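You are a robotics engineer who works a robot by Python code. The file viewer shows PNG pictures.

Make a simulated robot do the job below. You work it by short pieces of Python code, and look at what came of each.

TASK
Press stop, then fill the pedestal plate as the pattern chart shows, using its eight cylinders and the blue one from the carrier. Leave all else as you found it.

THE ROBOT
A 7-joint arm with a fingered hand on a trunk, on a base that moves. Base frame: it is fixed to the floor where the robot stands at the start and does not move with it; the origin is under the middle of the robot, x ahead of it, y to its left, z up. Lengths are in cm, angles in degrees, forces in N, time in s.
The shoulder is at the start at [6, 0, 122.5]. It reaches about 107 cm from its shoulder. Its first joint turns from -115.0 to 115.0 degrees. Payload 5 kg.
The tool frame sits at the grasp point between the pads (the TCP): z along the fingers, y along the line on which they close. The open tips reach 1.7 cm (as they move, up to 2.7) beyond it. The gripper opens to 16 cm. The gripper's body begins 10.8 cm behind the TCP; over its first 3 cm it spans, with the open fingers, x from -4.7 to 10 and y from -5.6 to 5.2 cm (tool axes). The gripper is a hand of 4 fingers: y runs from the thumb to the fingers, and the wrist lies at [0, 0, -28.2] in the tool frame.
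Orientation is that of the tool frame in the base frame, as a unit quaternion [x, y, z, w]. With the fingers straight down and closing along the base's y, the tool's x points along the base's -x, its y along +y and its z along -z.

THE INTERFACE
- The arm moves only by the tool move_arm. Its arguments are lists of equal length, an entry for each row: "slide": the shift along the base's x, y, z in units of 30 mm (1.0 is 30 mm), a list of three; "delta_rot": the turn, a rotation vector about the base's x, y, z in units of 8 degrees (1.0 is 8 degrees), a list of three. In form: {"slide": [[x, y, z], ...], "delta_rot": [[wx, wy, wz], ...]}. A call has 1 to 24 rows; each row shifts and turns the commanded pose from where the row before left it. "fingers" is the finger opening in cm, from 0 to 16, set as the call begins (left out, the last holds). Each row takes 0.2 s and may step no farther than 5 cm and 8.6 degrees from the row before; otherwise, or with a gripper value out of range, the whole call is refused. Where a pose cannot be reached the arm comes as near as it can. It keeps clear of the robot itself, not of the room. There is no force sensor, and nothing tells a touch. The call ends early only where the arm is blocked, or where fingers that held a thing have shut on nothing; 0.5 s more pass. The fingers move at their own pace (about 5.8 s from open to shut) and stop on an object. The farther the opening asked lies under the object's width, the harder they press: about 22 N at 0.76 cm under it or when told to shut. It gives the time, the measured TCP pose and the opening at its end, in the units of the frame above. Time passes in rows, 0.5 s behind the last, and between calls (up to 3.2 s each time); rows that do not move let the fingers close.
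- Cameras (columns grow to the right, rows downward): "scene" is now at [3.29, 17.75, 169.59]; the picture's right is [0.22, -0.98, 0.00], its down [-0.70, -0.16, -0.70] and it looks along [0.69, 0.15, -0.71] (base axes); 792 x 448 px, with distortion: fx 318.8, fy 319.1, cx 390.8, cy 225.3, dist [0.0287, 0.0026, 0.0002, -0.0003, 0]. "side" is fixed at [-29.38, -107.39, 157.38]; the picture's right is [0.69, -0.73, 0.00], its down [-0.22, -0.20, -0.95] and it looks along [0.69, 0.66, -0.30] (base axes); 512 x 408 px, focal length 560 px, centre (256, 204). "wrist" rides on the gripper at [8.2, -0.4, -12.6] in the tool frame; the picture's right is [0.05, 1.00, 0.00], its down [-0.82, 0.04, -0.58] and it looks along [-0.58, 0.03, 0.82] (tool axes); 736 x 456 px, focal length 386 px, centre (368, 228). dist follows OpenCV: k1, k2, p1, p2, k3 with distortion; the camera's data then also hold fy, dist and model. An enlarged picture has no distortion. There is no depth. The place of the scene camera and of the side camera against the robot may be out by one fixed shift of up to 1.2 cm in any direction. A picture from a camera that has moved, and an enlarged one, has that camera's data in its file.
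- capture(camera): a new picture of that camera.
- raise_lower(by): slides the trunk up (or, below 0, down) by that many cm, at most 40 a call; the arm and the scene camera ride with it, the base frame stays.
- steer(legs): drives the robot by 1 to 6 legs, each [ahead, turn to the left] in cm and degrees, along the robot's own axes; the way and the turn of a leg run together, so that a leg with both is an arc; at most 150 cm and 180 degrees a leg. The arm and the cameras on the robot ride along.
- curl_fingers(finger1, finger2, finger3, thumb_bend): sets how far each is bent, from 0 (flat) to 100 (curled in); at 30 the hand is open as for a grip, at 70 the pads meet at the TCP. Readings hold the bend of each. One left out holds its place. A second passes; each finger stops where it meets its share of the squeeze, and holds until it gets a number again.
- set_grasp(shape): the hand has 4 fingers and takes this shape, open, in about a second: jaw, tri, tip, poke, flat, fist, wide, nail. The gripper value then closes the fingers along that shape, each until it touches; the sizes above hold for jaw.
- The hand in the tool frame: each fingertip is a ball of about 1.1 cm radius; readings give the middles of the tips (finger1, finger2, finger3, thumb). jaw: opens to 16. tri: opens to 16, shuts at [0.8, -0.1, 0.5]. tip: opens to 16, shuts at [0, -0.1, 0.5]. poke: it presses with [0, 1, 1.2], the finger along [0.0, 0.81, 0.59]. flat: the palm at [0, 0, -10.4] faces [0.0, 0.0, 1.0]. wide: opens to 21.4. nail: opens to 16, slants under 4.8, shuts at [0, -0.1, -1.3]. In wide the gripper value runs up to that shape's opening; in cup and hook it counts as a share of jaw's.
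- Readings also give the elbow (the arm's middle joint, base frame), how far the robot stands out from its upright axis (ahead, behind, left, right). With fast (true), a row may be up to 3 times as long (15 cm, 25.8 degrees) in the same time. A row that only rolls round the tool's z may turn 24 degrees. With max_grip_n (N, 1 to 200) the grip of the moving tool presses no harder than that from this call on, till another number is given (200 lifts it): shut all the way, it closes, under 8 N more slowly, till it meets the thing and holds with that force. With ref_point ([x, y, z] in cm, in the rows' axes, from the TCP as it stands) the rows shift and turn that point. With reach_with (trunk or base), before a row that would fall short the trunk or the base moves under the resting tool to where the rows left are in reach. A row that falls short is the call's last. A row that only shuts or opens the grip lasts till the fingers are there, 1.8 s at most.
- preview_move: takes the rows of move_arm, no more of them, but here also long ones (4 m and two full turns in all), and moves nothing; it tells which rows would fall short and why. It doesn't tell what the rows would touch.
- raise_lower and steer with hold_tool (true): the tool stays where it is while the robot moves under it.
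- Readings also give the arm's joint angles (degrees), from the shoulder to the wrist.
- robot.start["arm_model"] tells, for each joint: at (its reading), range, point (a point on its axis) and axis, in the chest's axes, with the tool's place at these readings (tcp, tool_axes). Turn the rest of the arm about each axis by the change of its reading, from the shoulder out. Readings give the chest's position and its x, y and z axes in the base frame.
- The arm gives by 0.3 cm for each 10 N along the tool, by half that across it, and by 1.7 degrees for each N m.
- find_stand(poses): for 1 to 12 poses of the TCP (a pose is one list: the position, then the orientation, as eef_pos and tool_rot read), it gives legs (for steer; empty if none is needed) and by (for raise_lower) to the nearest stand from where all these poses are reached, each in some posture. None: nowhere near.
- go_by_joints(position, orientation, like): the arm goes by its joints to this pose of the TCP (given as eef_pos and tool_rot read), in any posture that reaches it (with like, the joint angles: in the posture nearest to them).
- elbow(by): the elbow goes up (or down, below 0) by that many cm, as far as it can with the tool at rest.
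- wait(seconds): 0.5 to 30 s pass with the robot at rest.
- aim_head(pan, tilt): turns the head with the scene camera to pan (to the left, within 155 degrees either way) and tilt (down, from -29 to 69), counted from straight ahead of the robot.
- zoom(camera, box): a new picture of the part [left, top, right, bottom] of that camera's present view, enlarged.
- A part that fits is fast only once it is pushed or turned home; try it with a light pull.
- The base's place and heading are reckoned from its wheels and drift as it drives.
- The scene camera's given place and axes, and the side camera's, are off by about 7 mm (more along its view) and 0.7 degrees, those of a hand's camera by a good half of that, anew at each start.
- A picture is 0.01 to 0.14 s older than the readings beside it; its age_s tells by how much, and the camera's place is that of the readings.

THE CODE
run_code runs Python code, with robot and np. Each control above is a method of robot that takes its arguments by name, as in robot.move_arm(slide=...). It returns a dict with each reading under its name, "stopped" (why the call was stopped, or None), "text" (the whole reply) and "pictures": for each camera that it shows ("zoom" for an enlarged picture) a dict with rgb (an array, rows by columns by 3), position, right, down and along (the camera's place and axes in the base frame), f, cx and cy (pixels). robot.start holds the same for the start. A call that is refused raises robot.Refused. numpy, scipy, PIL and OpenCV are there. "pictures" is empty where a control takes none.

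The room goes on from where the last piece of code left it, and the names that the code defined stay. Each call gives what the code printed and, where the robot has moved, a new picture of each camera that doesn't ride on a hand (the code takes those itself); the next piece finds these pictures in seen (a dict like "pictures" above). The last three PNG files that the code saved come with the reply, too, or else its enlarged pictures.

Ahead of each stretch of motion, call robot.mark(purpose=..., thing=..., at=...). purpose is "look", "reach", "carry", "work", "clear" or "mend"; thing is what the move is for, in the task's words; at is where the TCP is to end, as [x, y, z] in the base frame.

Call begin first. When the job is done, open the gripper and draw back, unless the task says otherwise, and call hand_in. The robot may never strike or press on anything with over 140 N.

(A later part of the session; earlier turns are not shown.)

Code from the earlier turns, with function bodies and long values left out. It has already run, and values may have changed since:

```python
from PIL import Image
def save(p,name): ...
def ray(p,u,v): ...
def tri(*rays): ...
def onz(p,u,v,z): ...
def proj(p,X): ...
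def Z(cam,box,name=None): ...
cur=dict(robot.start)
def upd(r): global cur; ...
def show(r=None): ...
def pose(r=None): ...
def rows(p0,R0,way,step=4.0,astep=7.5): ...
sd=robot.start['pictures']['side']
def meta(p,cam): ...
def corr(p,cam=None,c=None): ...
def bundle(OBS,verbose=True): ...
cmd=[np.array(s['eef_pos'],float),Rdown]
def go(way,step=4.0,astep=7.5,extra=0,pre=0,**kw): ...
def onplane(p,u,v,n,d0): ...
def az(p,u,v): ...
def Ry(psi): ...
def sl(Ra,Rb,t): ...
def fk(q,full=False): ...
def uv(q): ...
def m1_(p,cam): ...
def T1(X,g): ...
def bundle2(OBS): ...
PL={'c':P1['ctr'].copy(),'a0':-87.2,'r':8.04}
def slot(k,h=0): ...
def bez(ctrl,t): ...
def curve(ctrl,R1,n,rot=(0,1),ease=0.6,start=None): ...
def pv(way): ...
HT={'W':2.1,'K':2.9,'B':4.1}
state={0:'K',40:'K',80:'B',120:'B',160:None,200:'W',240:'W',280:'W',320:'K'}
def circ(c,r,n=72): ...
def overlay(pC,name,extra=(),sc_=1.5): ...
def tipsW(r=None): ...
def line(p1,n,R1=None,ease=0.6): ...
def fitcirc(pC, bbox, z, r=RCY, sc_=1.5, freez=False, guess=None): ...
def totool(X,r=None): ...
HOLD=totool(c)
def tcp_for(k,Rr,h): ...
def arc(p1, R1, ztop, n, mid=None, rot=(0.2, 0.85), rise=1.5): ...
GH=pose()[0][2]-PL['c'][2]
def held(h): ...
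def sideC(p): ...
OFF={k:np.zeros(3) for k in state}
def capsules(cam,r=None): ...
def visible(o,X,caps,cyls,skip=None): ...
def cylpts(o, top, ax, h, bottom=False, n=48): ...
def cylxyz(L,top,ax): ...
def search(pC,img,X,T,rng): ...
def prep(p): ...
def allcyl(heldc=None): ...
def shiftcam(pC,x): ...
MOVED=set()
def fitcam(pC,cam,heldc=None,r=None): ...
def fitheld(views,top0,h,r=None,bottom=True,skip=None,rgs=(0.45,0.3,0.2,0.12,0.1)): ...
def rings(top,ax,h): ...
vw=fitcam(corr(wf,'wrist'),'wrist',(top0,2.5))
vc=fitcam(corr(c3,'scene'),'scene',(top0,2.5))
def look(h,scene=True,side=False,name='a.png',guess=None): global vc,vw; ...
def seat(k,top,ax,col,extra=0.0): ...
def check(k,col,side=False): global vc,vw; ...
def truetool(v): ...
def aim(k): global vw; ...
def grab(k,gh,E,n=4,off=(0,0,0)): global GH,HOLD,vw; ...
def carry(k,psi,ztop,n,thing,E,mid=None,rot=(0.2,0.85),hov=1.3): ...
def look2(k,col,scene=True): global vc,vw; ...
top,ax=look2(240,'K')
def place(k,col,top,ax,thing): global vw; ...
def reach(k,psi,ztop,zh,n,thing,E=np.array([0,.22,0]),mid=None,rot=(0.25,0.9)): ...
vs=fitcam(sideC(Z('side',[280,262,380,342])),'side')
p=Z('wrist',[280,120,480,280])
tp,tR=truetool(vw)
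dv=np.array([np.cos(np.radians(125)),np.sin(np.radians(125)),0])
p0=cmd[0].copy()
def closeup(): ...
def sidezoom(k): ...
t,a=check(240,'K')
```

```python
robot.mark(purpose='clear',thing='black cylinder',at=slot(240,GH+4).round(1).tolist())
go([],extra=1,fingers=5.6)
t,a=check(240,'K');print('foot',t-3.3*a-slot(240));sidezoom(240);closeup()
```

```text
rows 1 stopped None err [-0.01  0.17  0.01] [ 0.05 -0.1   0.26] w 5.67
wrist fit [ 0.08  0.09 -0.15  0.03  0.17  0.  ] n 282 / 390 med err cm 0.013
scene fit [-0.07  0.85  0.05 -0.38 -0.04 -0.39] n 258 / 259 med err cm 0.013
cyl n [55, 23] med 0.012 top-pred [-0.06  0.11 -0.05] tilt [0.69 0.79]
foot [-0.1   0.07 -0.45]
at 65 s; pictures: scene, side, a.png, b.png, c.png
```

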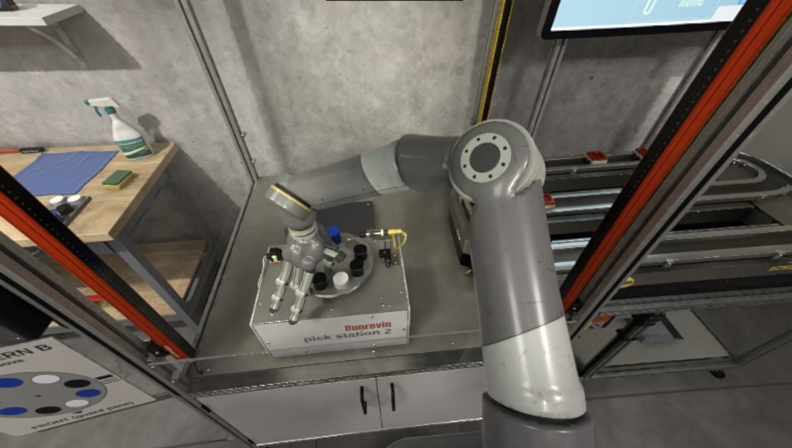

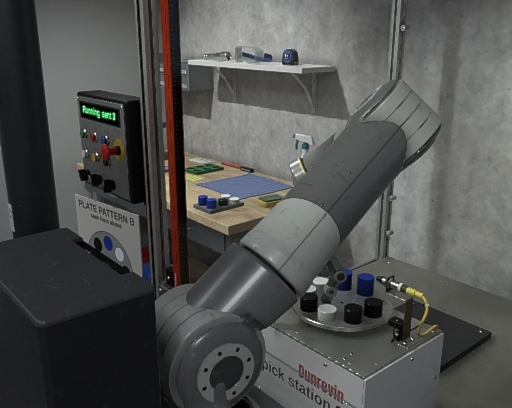

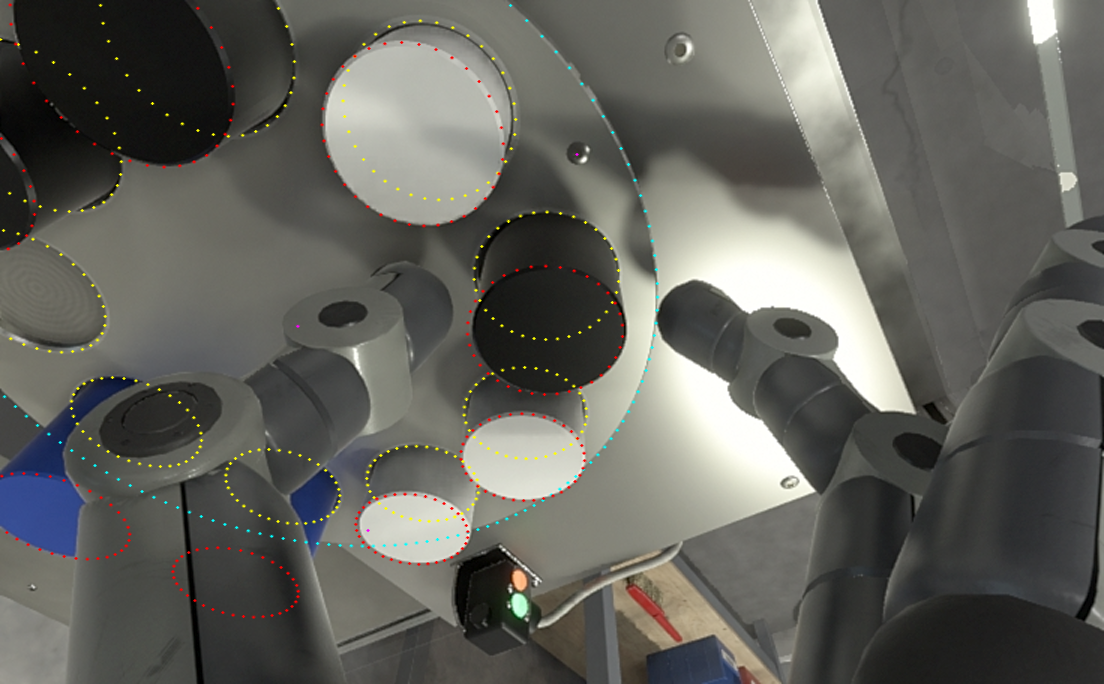

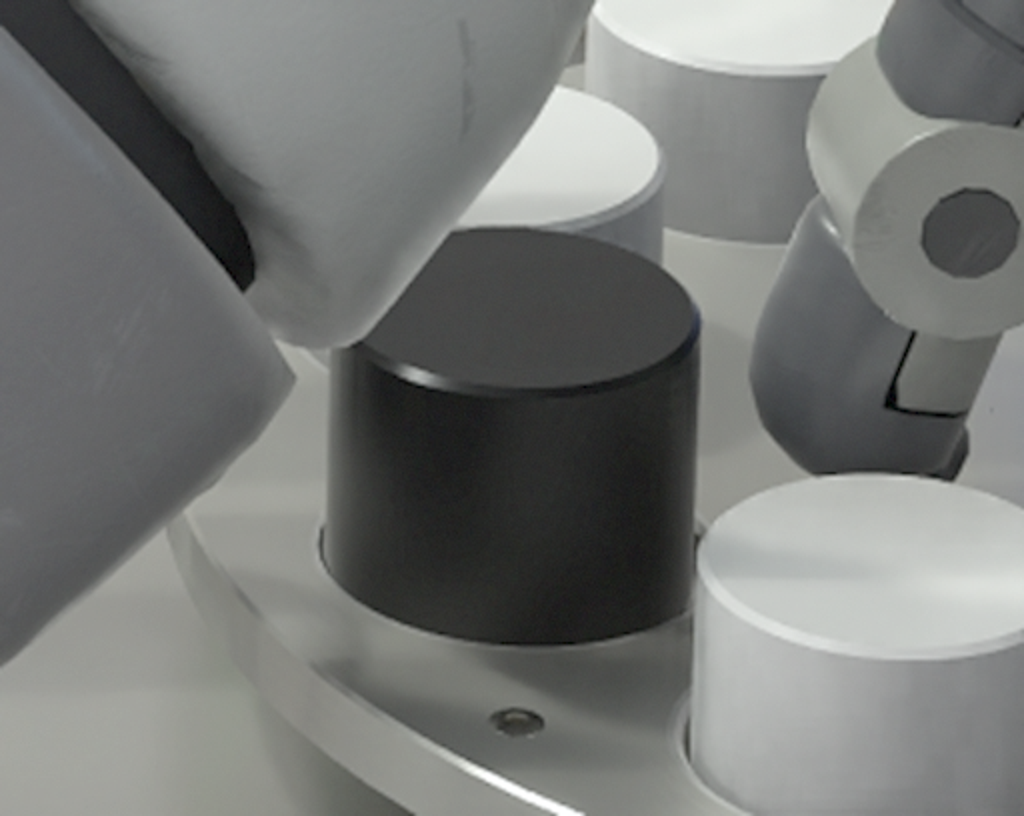

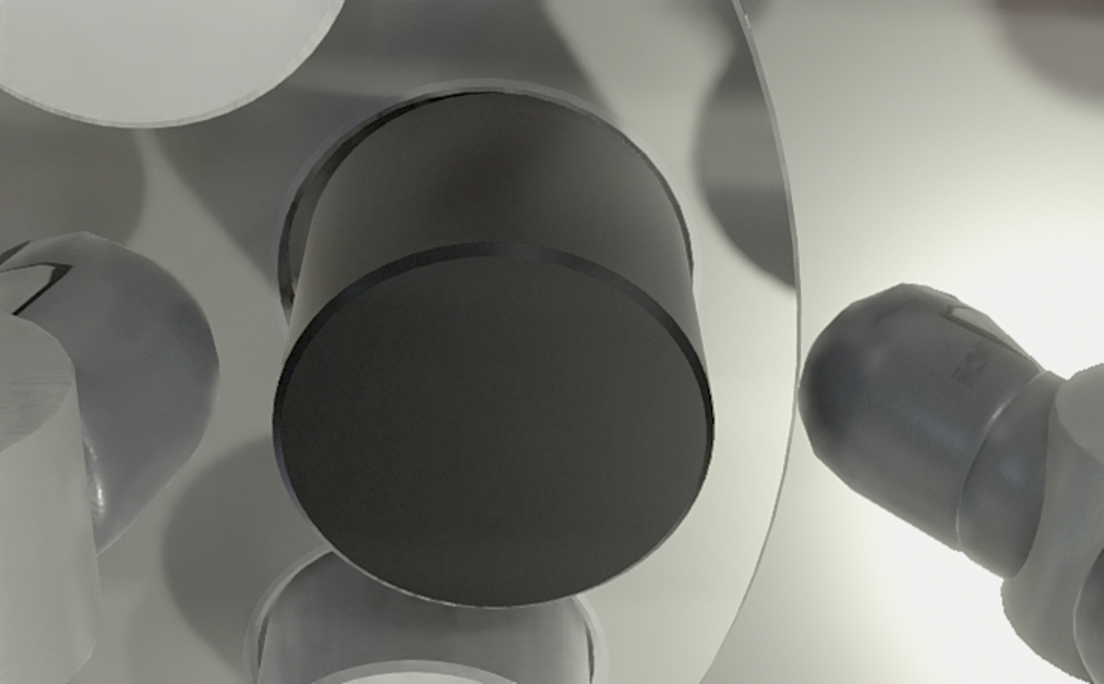

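```python
OFF[240]=np.array([-.08,.08,0])
E=reach(200,98,6.4,5.0,9,'white cylinder')
assert np.abs(E).max()<0.6
grab(200,2.1,E,off=(-0.05,0.05,0))
```

```text
9 every row is in reach
rows 9 stopped None err [0.05 0.12 0.06] [0.11 0.12 0.14] w 5.64
[1.0, 56.0, 3.0, 56.0] [-0.7, 52.4, 53.6, 82.7, -66.2, 79.4, -66.4] [42.8, -63.46, 144.1]
wrist fit [ 0.01  0.04 -0.24  0.21  0.05 -0.01] n 383 / 484 med err cm 0.011
true-cmd [-0.02  0.21 -0.19] [0.2  0.21 0.05] true-slot [-0.02 -0.01  4.81]
rows 4 stopped None err [-0.2   0.02  0.12] [0.11 0.12 0.14] w 5.64
rows 1 stopped None err [-0.2   0.05  0.11] [0.11 0.12 0.15] w 3.56
[12.0, 62.0, 12.0, 61.0] [[3.0, 11.3, -0.68], [-0.02, 2.65, 0.62], [-2.99, 11.3, -0.5], [0.0, -3.12, 0.44]]
wrist fit [ 0.03  0.21 -0.22  0.09 -0.04 -0.02] n 282 / 395 med err cm 0.011
cyl n [31] med 0.005 top-pred [ 0.2   0.06 -0.22] tilt [-0.48  1.61]
HOLD [-0.16  0.11  0.06] GH 2.1561389948188605 top-slot [0.05 0.03 2.1 ] E [-0.06  0.16 -0.14]
at 70 s; pictures: scene, side, a.png
```

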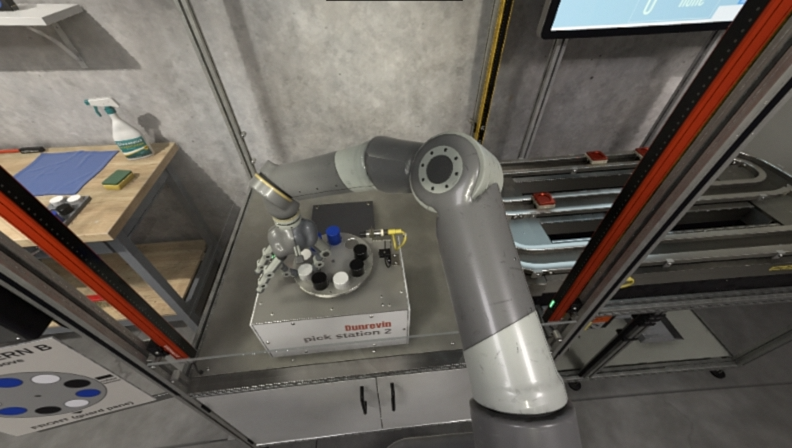

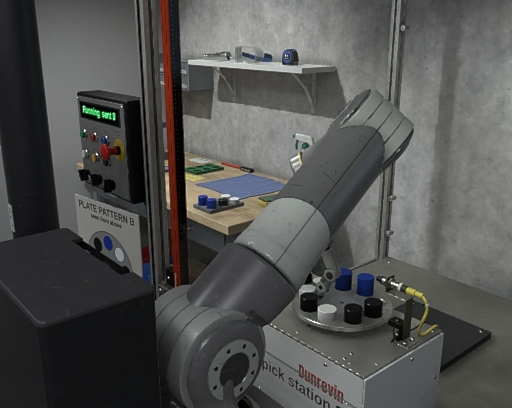

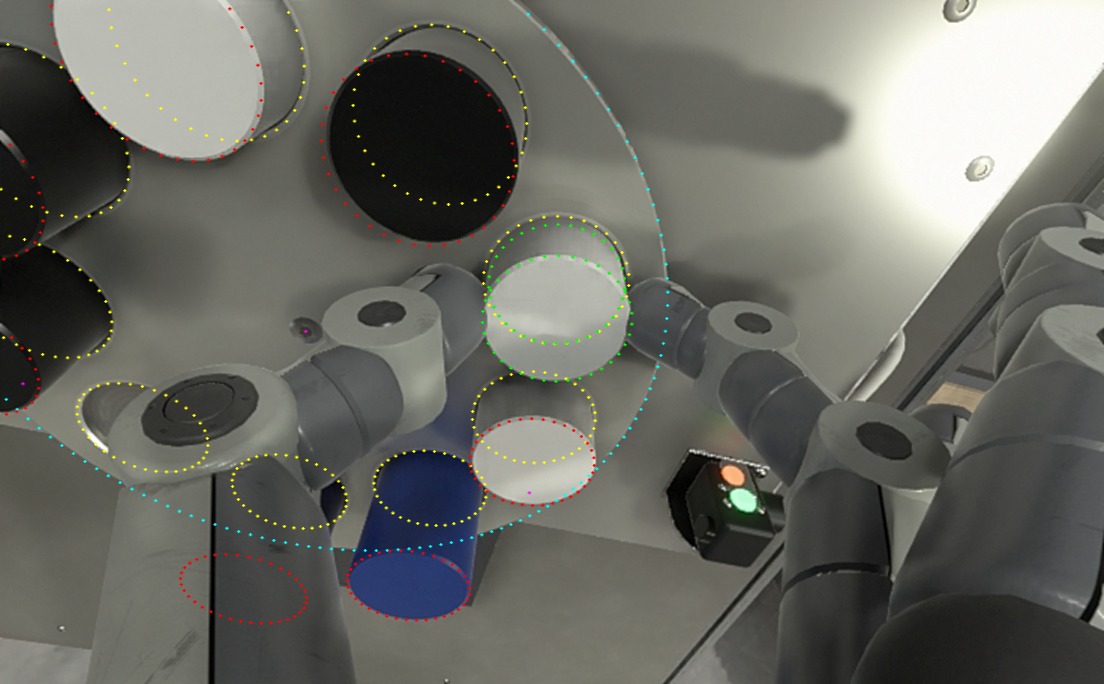

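```python
carry(40,136,5.7,11,'white cylinder',np.array([0.02,.14,-.1]),mid=[(1.3,1)],rot=(0.18,0.6),hov=1.0)
top,ax=look2(40,'W');closeup()
```

```text
11 every row is in reach
rows 11 stopped None err [-0.11  0.23  0.15] [-0.47 -0.07 -0.1 ] w 3.52
[23.0, 62.0, 23.0, 61.0] [9.4, 58.1, 53.4, 74.1, -70.8, 83.2, -120.3] [44.16, -69.54, 140.92]
wrist fit [ 0.13  0.04 -0.11 -0.22 -0.04 -0.07] n 199 / 346 med err cm 0.011
E [ 0.11  0.14 -0.05]
cyl n [58] med 0.007 top-pred [-0.06 -0.11  0.1 ] tilt [-0.94  0.79]
 wrist only: top [ 0.04 -0.11  3.25] foot [ 0.08 -0.15  0.75]
scene fit [ 0.05  0.52  0.29 -0.19  0.11 -0.27] n 385 / 388 med err cm 0.012
cyl n [56, 28] med 0.010 top-pred [-0.06 -0.04  0.05] tilt [-1.6   2.34]
 both: top [ 0.03 -0.04  3.19] foot [ 0.1  -0.14  0.69]
at 72 s; pictures: scene, side, a.png, b.png, c.png
```

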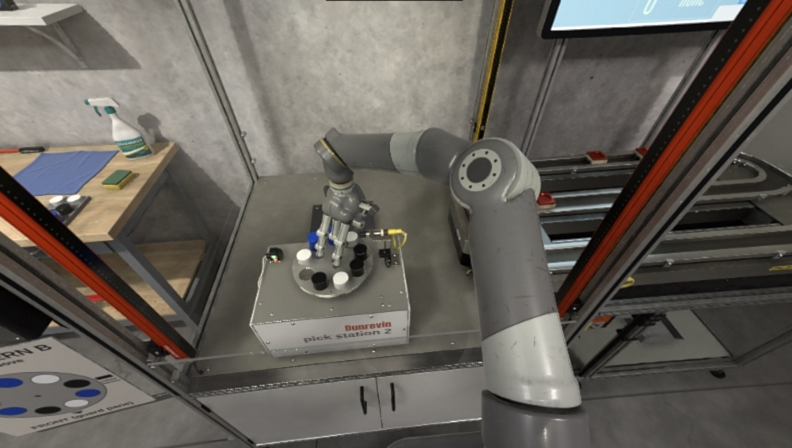

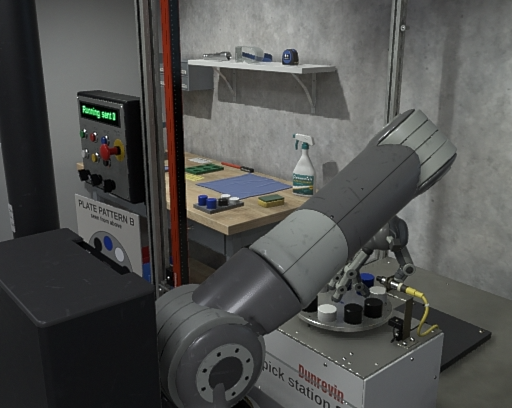

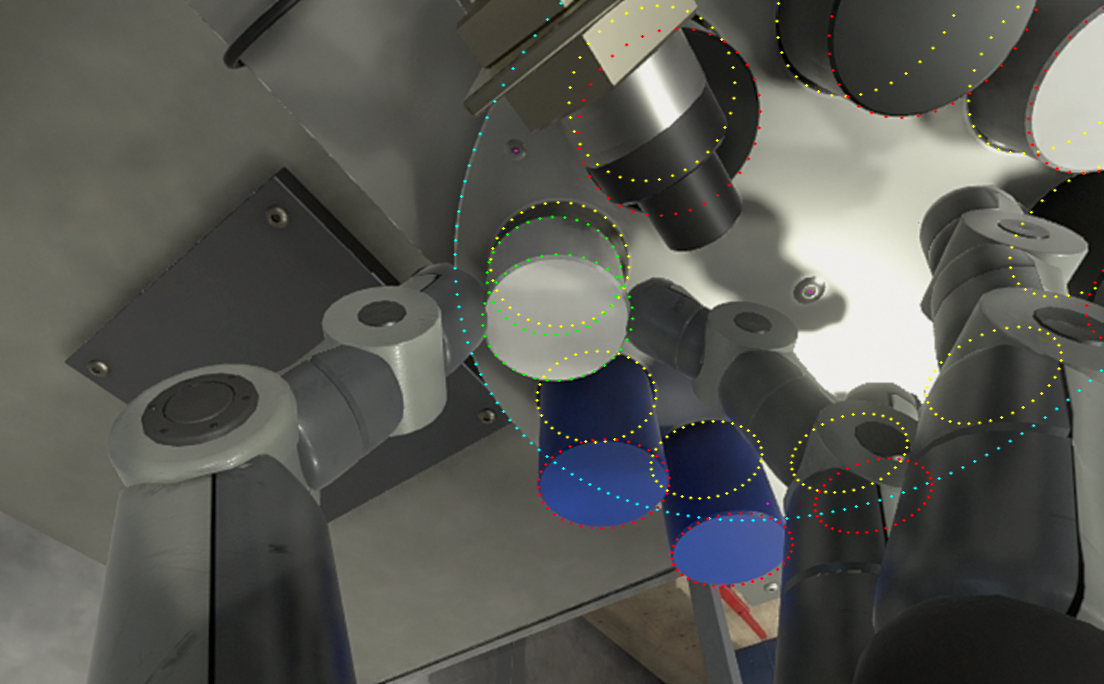

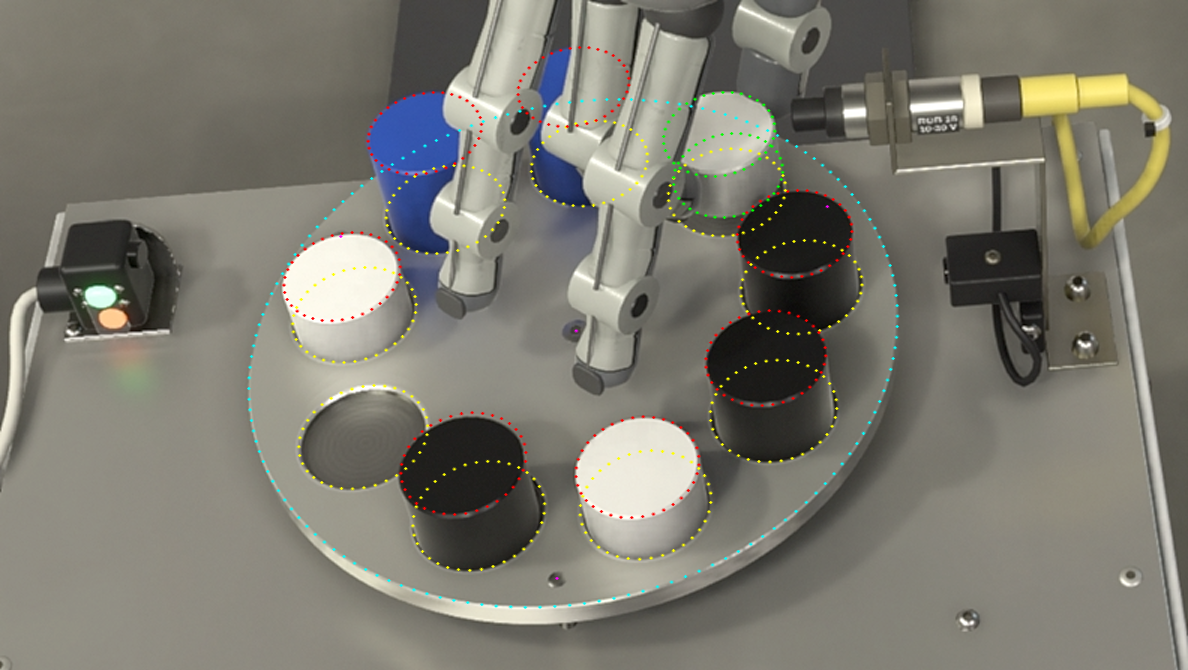

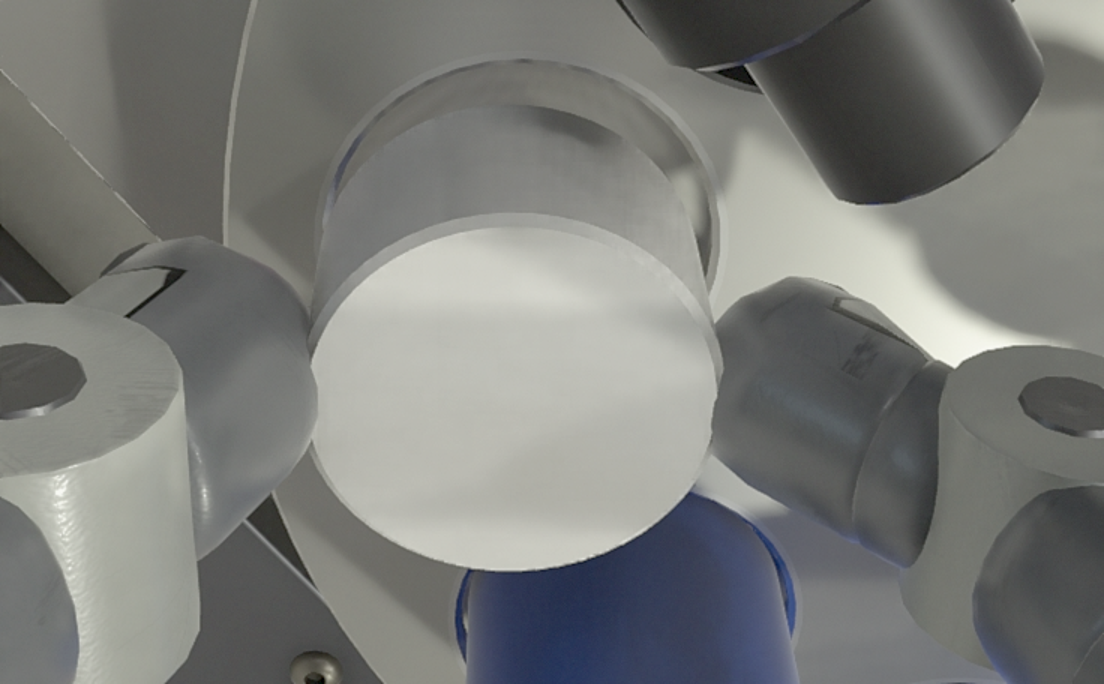

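```python
def seatlook(k,col):
    global vw,vc
    top0=slot(k,HT[col])
    vw=fitcam(corr(Z('wrist',[0,0,736,456]),'wrist'),'wrist',(top0,HT[col]));tp,tR=truetool(vw)
    vc=fitcam(corr(Z('scene',[265,220,405,303]),'scene'),'scene',(top0,HT[col]))
    t,a=fitheld([vw,vc],top0,HT[col],bottom=False);print('E',tp-cmd[0],'tool h',tp[2]-PL['c'][2],'foot',t-(HT[col]+.4)*a-slot(k))
    overlay(vc,'a.png',rings(t,a,HT[col]));sidezoom(k);closeup();return t,a
seat(40,top,ax,'W');t,a=seatlook(40,'W')
```

```text
shift [-0.09  0.12  0.  ] down 1.0902134064892834
rows 4 stopped None err [0.05 0.15 0.01] [ 0.15 -0.06 -0.1 ] w 3.52
wrist fit [ 0.04  0.01 -0.26 -0.21 -0.11 -0.13] n 203 / 352 med err cm 0.011
scene fit [ 0.13  0.5   0.38 -0.18  0.19 -0.24] n 386 / 387 med err cm 0.012
cyl n [30, 12] med 0.010 top-pred [-0.04  0.08  0.01] tilt [-2.09  1.44]
E [ 0.1   0.11 -0.03] tool h 2.135698453714568 foot [ 0.06  0.01 -0.39]
at 73 s; pictures: scene, side, a.png, b.png, c.png
```

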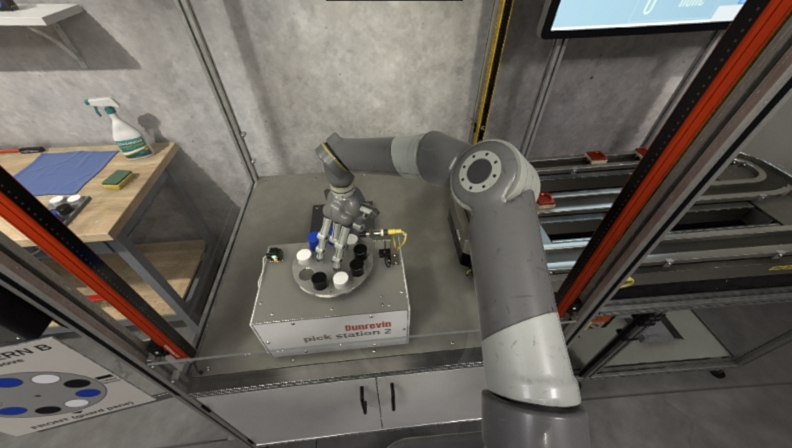

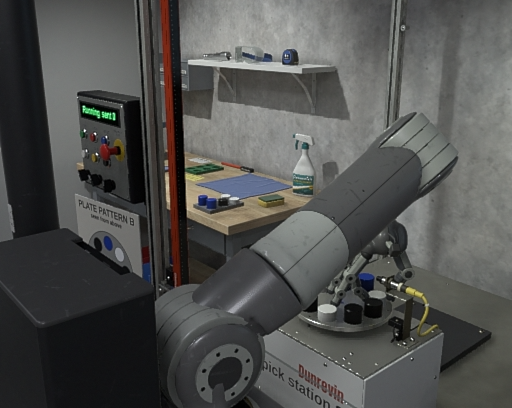

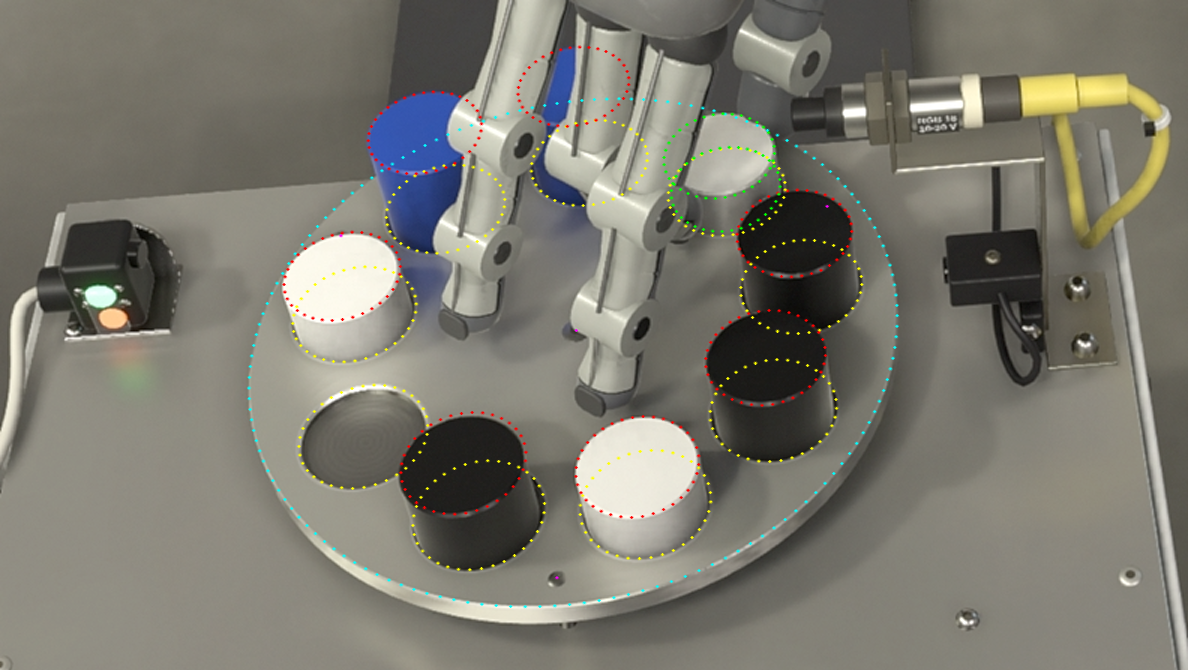

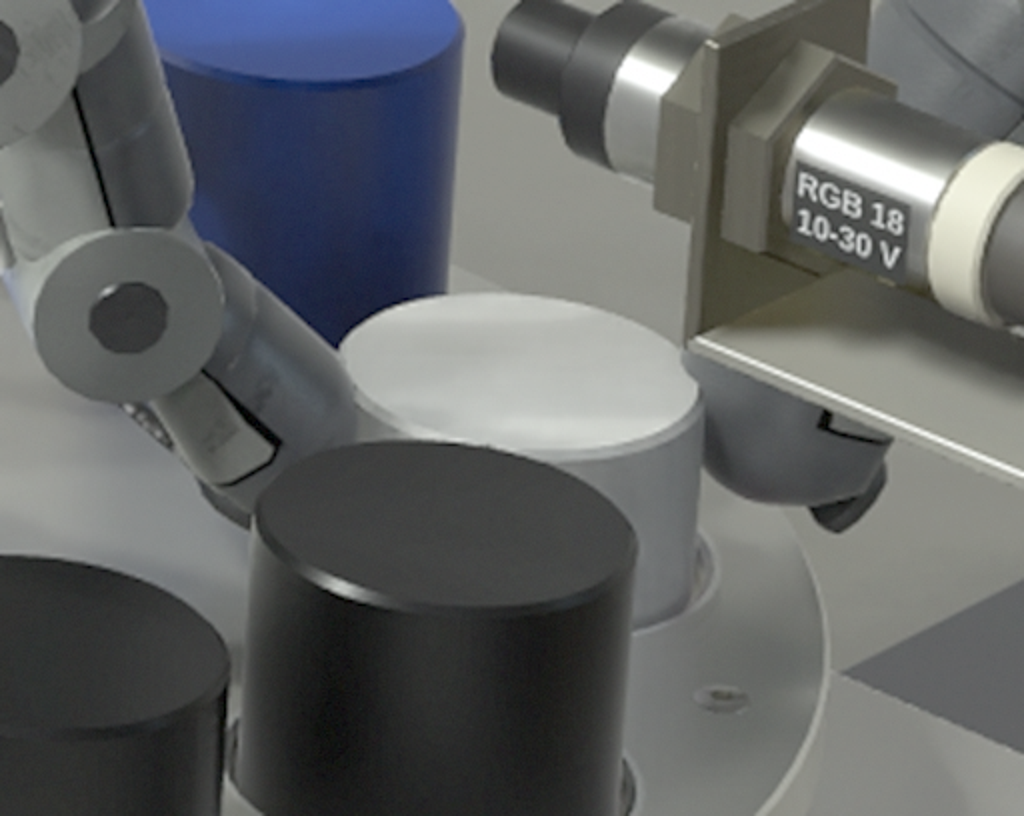

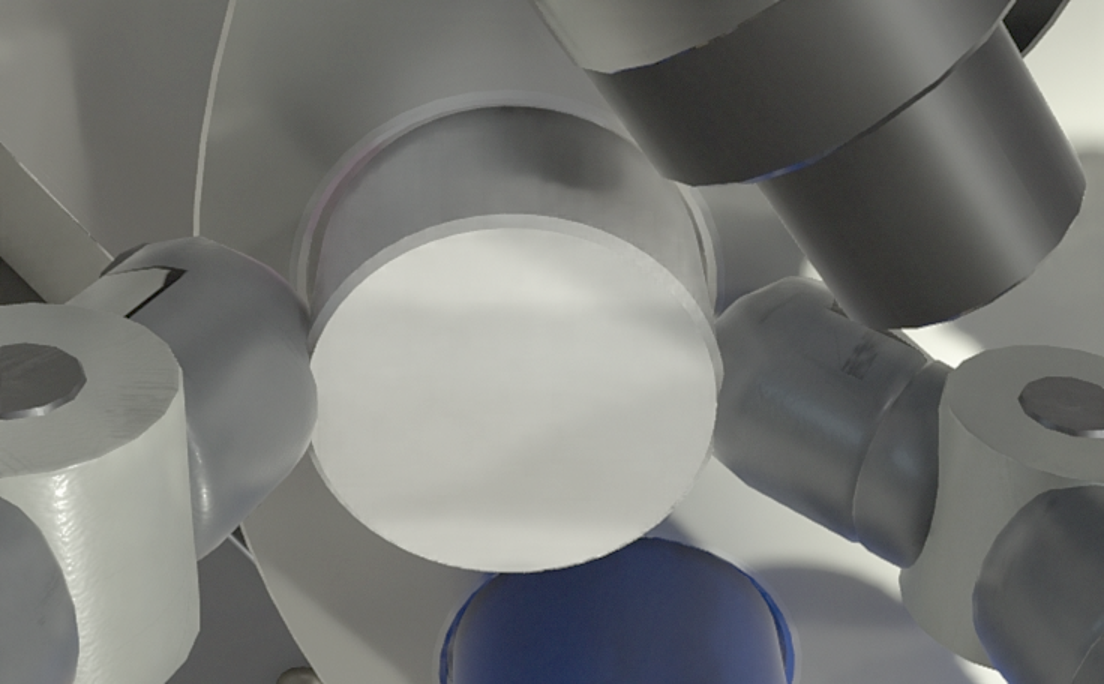

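```python
def release(k,col,thing):
    robot.mark(purpose='clear',thing=thing,at=slot(k,GH+4).round(1).tolist())
    go([],extra=1,fingers=5.6);print(cur['bend'])
    t,a=check(k,col);d=t-slot(k,HT[col]);OFF[k]=np.r_[d[:2],0];MOVED.add(k);closeup()
    assert np.hypot(*d[:2])<0.22 and d[2]<0.1,'not seated?'
release(40,'W','white cylinder')
E=reach(120,48,7.7,6.6,17,'blue cylinder',rot=(0.24,0.9))
```

```text
rows 1 stopped None err [-0.04  0.11 -0.  ] [ 0.09 -0.21 -0.1 ] w 5.5
[3.0, 56.0, 3.0, 56.0]
wrist fit [-0.01  0.14 -0.17 -0.06 -0.06 -0.07] n 225 / 351 med err cm 0.012
scene fit [ 0.1   0.47  0.37 -0.18  0.17 -0.24] n 344 / 348 med err cm 0.013
cyl n [47, 18] med 0.012 top-pred [-0.01  0.1   0.  ] tilt [-0.78  2.28]
17 every row is in reach
rows 17 stopped None err [-0.13  0.11  0.11] [-0.07  0.15 -0.2 ] w 5.5
[2.0, 56.0, 2.0, 56.0] [-6.9, 58.7, 44.9, 59.0, -65.2, 90.1, -35.4] [44.93, -60.61, 140.15]
wrist fit [ 0.01  0.16 -0.18  0.23 -0.22  0.13] n 263 / 461 med err cm 0.011
true-cmd [-0.09  0.28 -0.05] [0.05 0.   0.04] true-slot [-0.09  0.06  6.55]
at 79 s; pictures: scene, side, b.png, c.png, a.png
```

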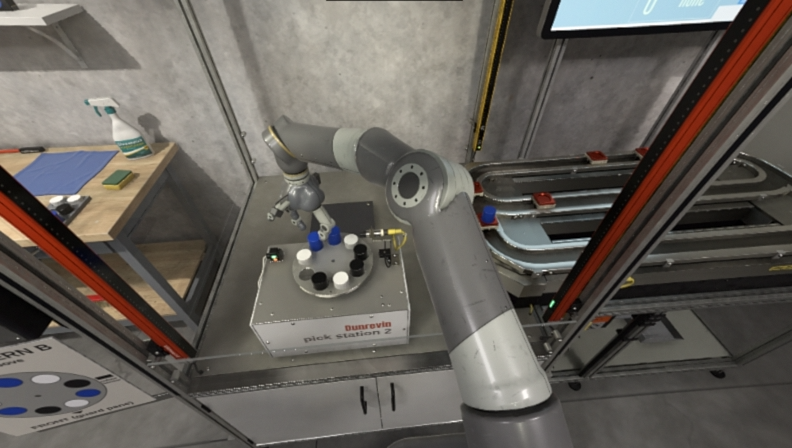

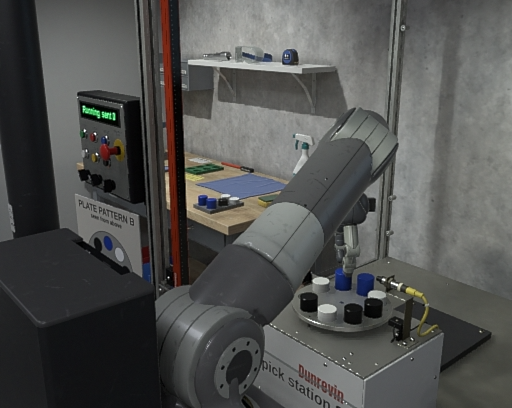

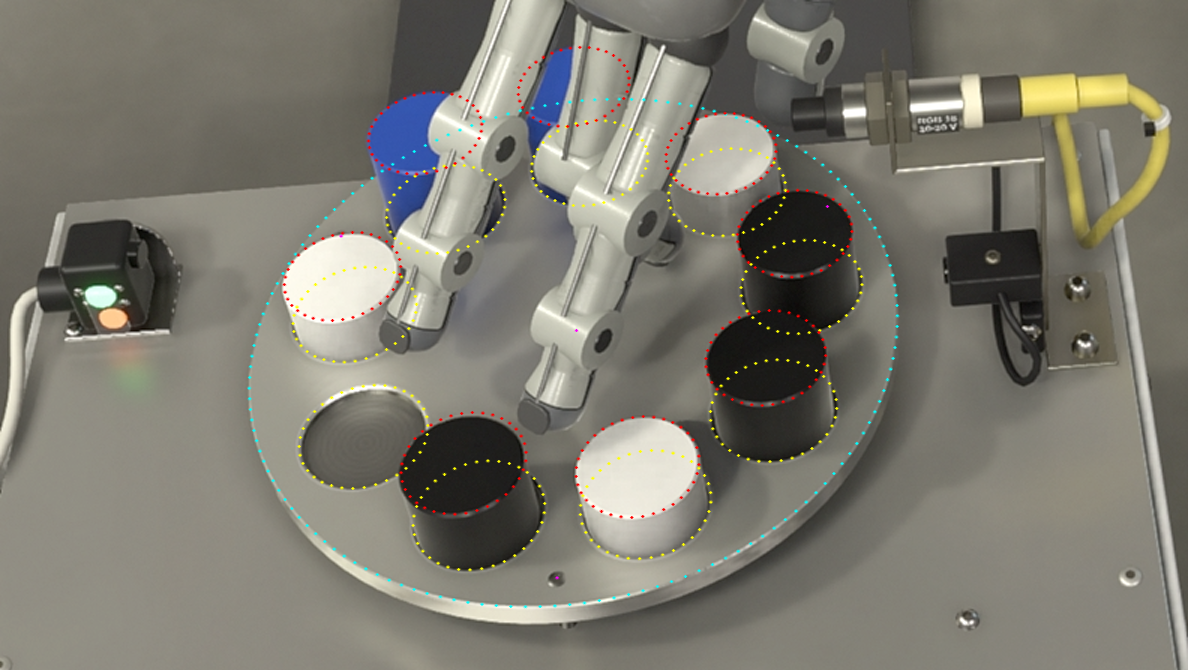

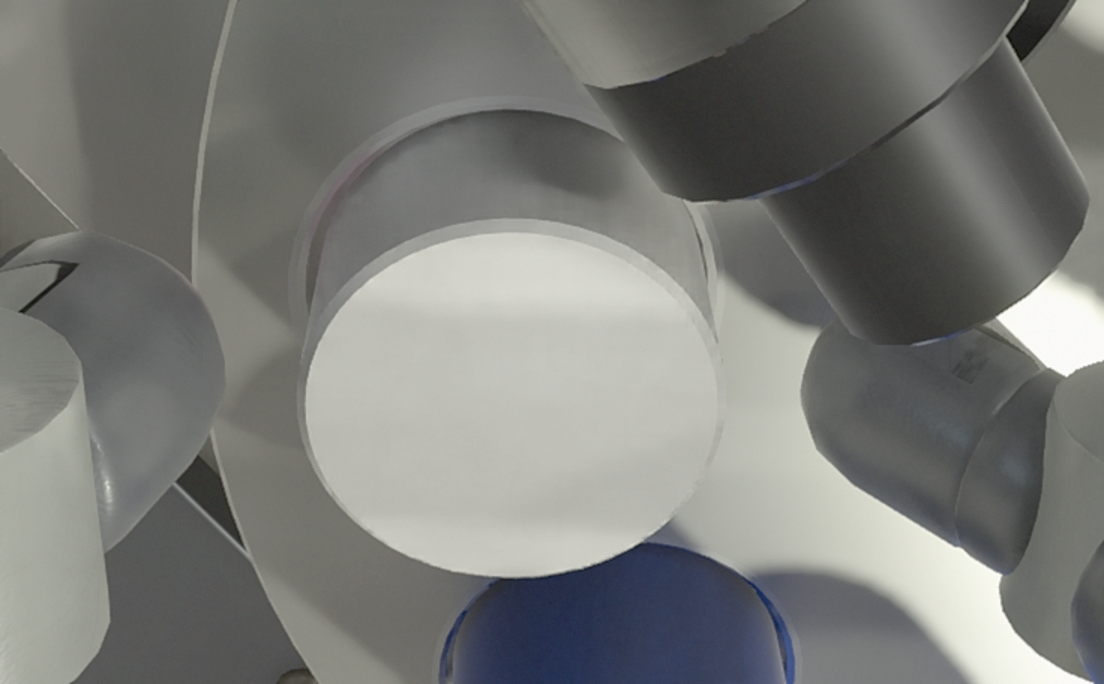

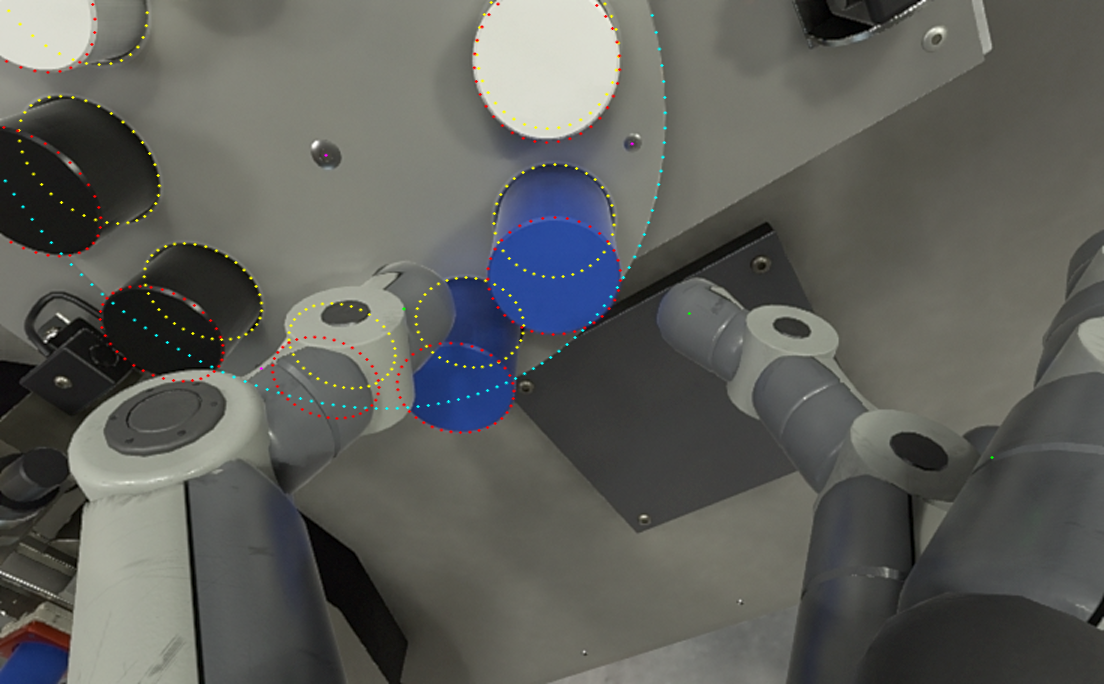

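```python
car3=Z('scene',[440,180,572,255])
OFF[40]=np.array([-.03,.03,0]);OFF[240]=np.array([-.11,.04,0])
grab(120,3.35,E,off=(-0.03,0.05,0))
assert 3.4<cur['gripper_width']<4.1
carry(200,96,7.3,12,'blue cylinder',np.array([-0.04,.2,-.12]),mid=[(1.3,4.5)],rot=(0.18,0.8),hov=1.0)
top,ax=look2(200,'B');closeup()
```

```text
rows 4 stopped None err [-0.06  0.19  0.14] [-0.02  0.25  0.06] w 5.5
rows 1 stopped None err [-0.05  0.18  0.13] [-0.02  0.25  0.06] w 3.74
[13.0, 62.0, 12.0, 61.0] [[2.97, 11.26, -0.49], [-0.05, 2.8, 0.61], [-3.01, 11.32, -0.54], [-0.02, -2.99, 0.41]]
wrist fit [ 0.04  0.09 -0.16  0.26 -0.05  0.06] n 186 / 395 med err cm 0.009
cyl n [53] med 0.006 top-pred [0.07 0.08 0.08] tilt [-0.09  0.11]
HOLD [-0.06  0.07 -0.78] GH 3.3159045637737847 top-slot [0.12 0.05 4.1 ] E [-0.02  0.33 -0.08]
12 every row is in reach
rows 12 stopped None err [-0.35  0.15  0.04] [ 0.11  0.01 -0.16] w 3.74
[27.0, 62.0, 27.0, 61.0] [-0.5, 52.9, 54.1, 83.2, -67.0, 78.9, -63.2] [42.63, -63.42, 143.96]
wrist fit [-0.02  0.16 -0.27  0.24 -0.23  0.18] n 260 / 358 med err cm 0.011
E [-0.23  0.33 -0.16]
cyl n [80] med 0.015 top-pred [-0.02  0.02  0.16] tilt [4.   2.01]
 wrist only: top [-0.21  0.14  5.23] foot [-0.53 -0.01  0.74]
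scene fit [ 0.21  1.01  0.23 -0.5   0.17 -0.37] n 399 / 400 med err cm 0.012
cyl n [83, 39] med 0.019 top-pred [-0.24 -0.01  0.33] tilt [1.16 1.34]
 both: top [-0.43  0.11  5.39] foot [-0.53  0.01  0.9 ]
at 84 s; pictures: scene, side, a.png, b.png, c.png
```

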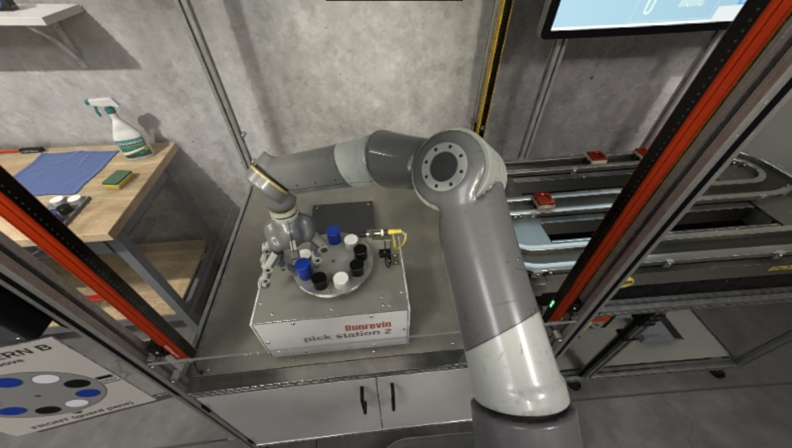

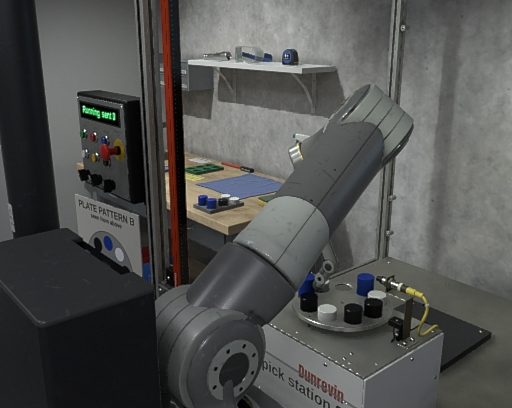

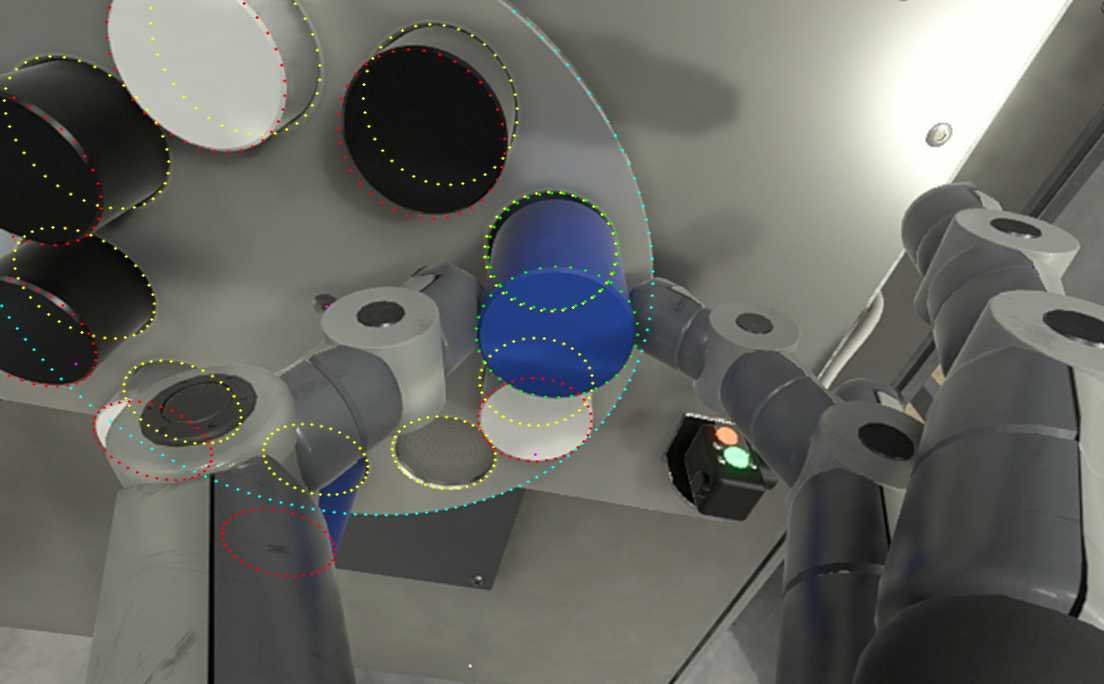

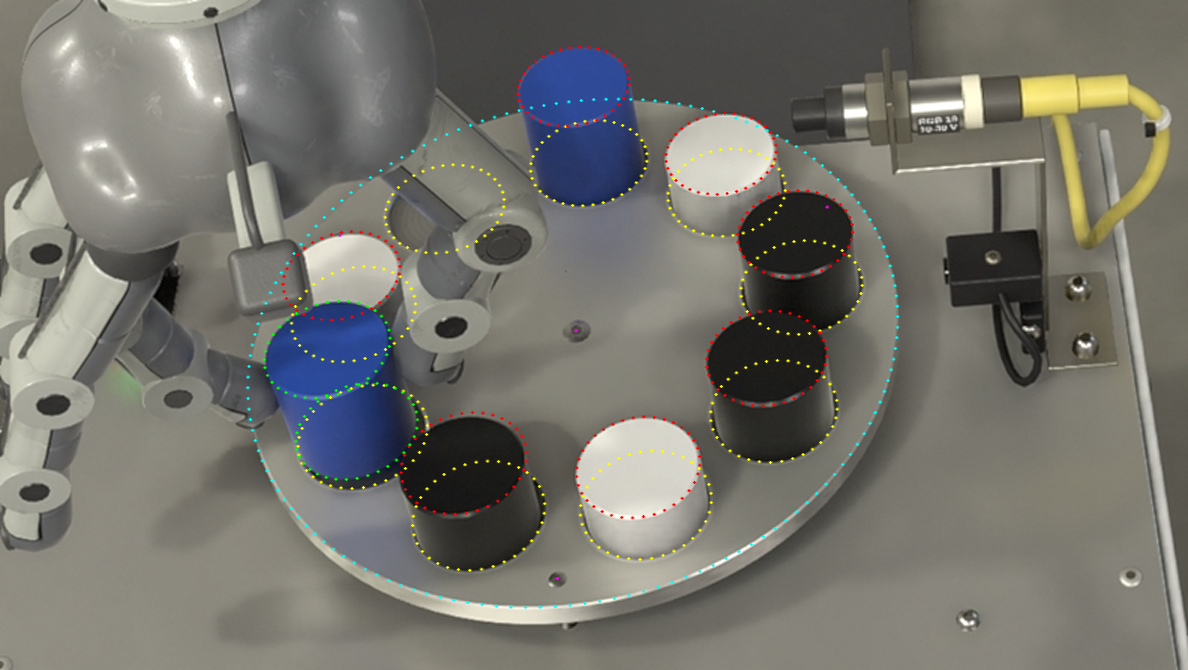

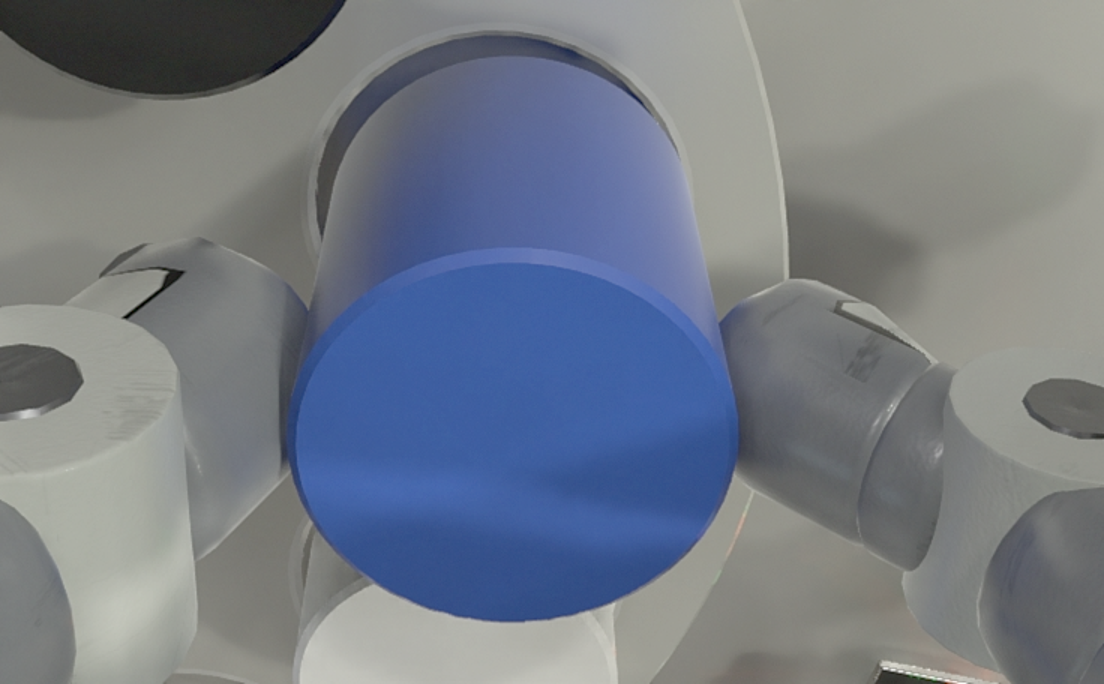

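```python
def chroma(v):
    q=dict(v);im=v['rgb'].astype(float);c=(im[...,2]-0.5*(im[...,0]+im[...,1]))/(im.sum(2)/3+25)
    g=np.clip(c/0.45,0,1)*255;q['rgb']=np.repeat(g[...,None],3,2);return q
def rezoom(v,box,cam):
    p=Z(cam,box);q=dict(v);q.update({k:p[k] for k in ('rgb','f','cx','cy')});return q
tp,tR=truetool(vw);g=tp+tR.apply(HOLD);print('pred',g-slot(200))
vz=rezoom(vw,[280,120,480,280],'wrist')
for vv in ([chroma(vw)],[chroma(vz)],[chroma(vz),chroma(vc)]):
    top,ax=fitheld(vv,g,4.5,rgs=(.2,.12,.1,.06));print(' top',top-slot(200),'foot',top-4.5*ax-slot(200))
t2,a2=fitheld([vz,vc],g,4.5,rgs=(.1,.08,.06));print(' top',t2-slot(200),'foot',t2-4.5*a2-slot(200))
overlay(vz,'a.png',rings(top,ax,4.5));overlay(vc,'b.png',rings(top,ax,4.5))
```

```text
pred [-0.19  0.13  5.06]
cyl n [81] med 0.009 top-pred [-0.14 -0.01  0.19] tilt [-0.07  0.5 ]
 top [-0.34  0.12  5.26] foot [-0.33  0.08  0.76]
cyl n [81] med 0.005 top-pred [-0.08 -0.01  0.11] tilt [-0.48 -0.3 ]
 top [-0.28  0.11  5.18] foot [-0.24  0.14  0.68]
cyl n [79, 41] med 0.017 top-pred [ 0.11  0.02 -0.04] tilt [ 2.02 -0.08]
 top [-0.09  0.14  5.02] foot [-0.25  0.15  0.53]
cyl n [76, 40] med 0.010 top-pred [ 0.1   0.04 -0.05] tilt [1.3 0.4]
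 top [-0.1   0.17  5.02] foot [-0.2   0.14  0.52]
at 84 s; pictures: a.png, b.png
```

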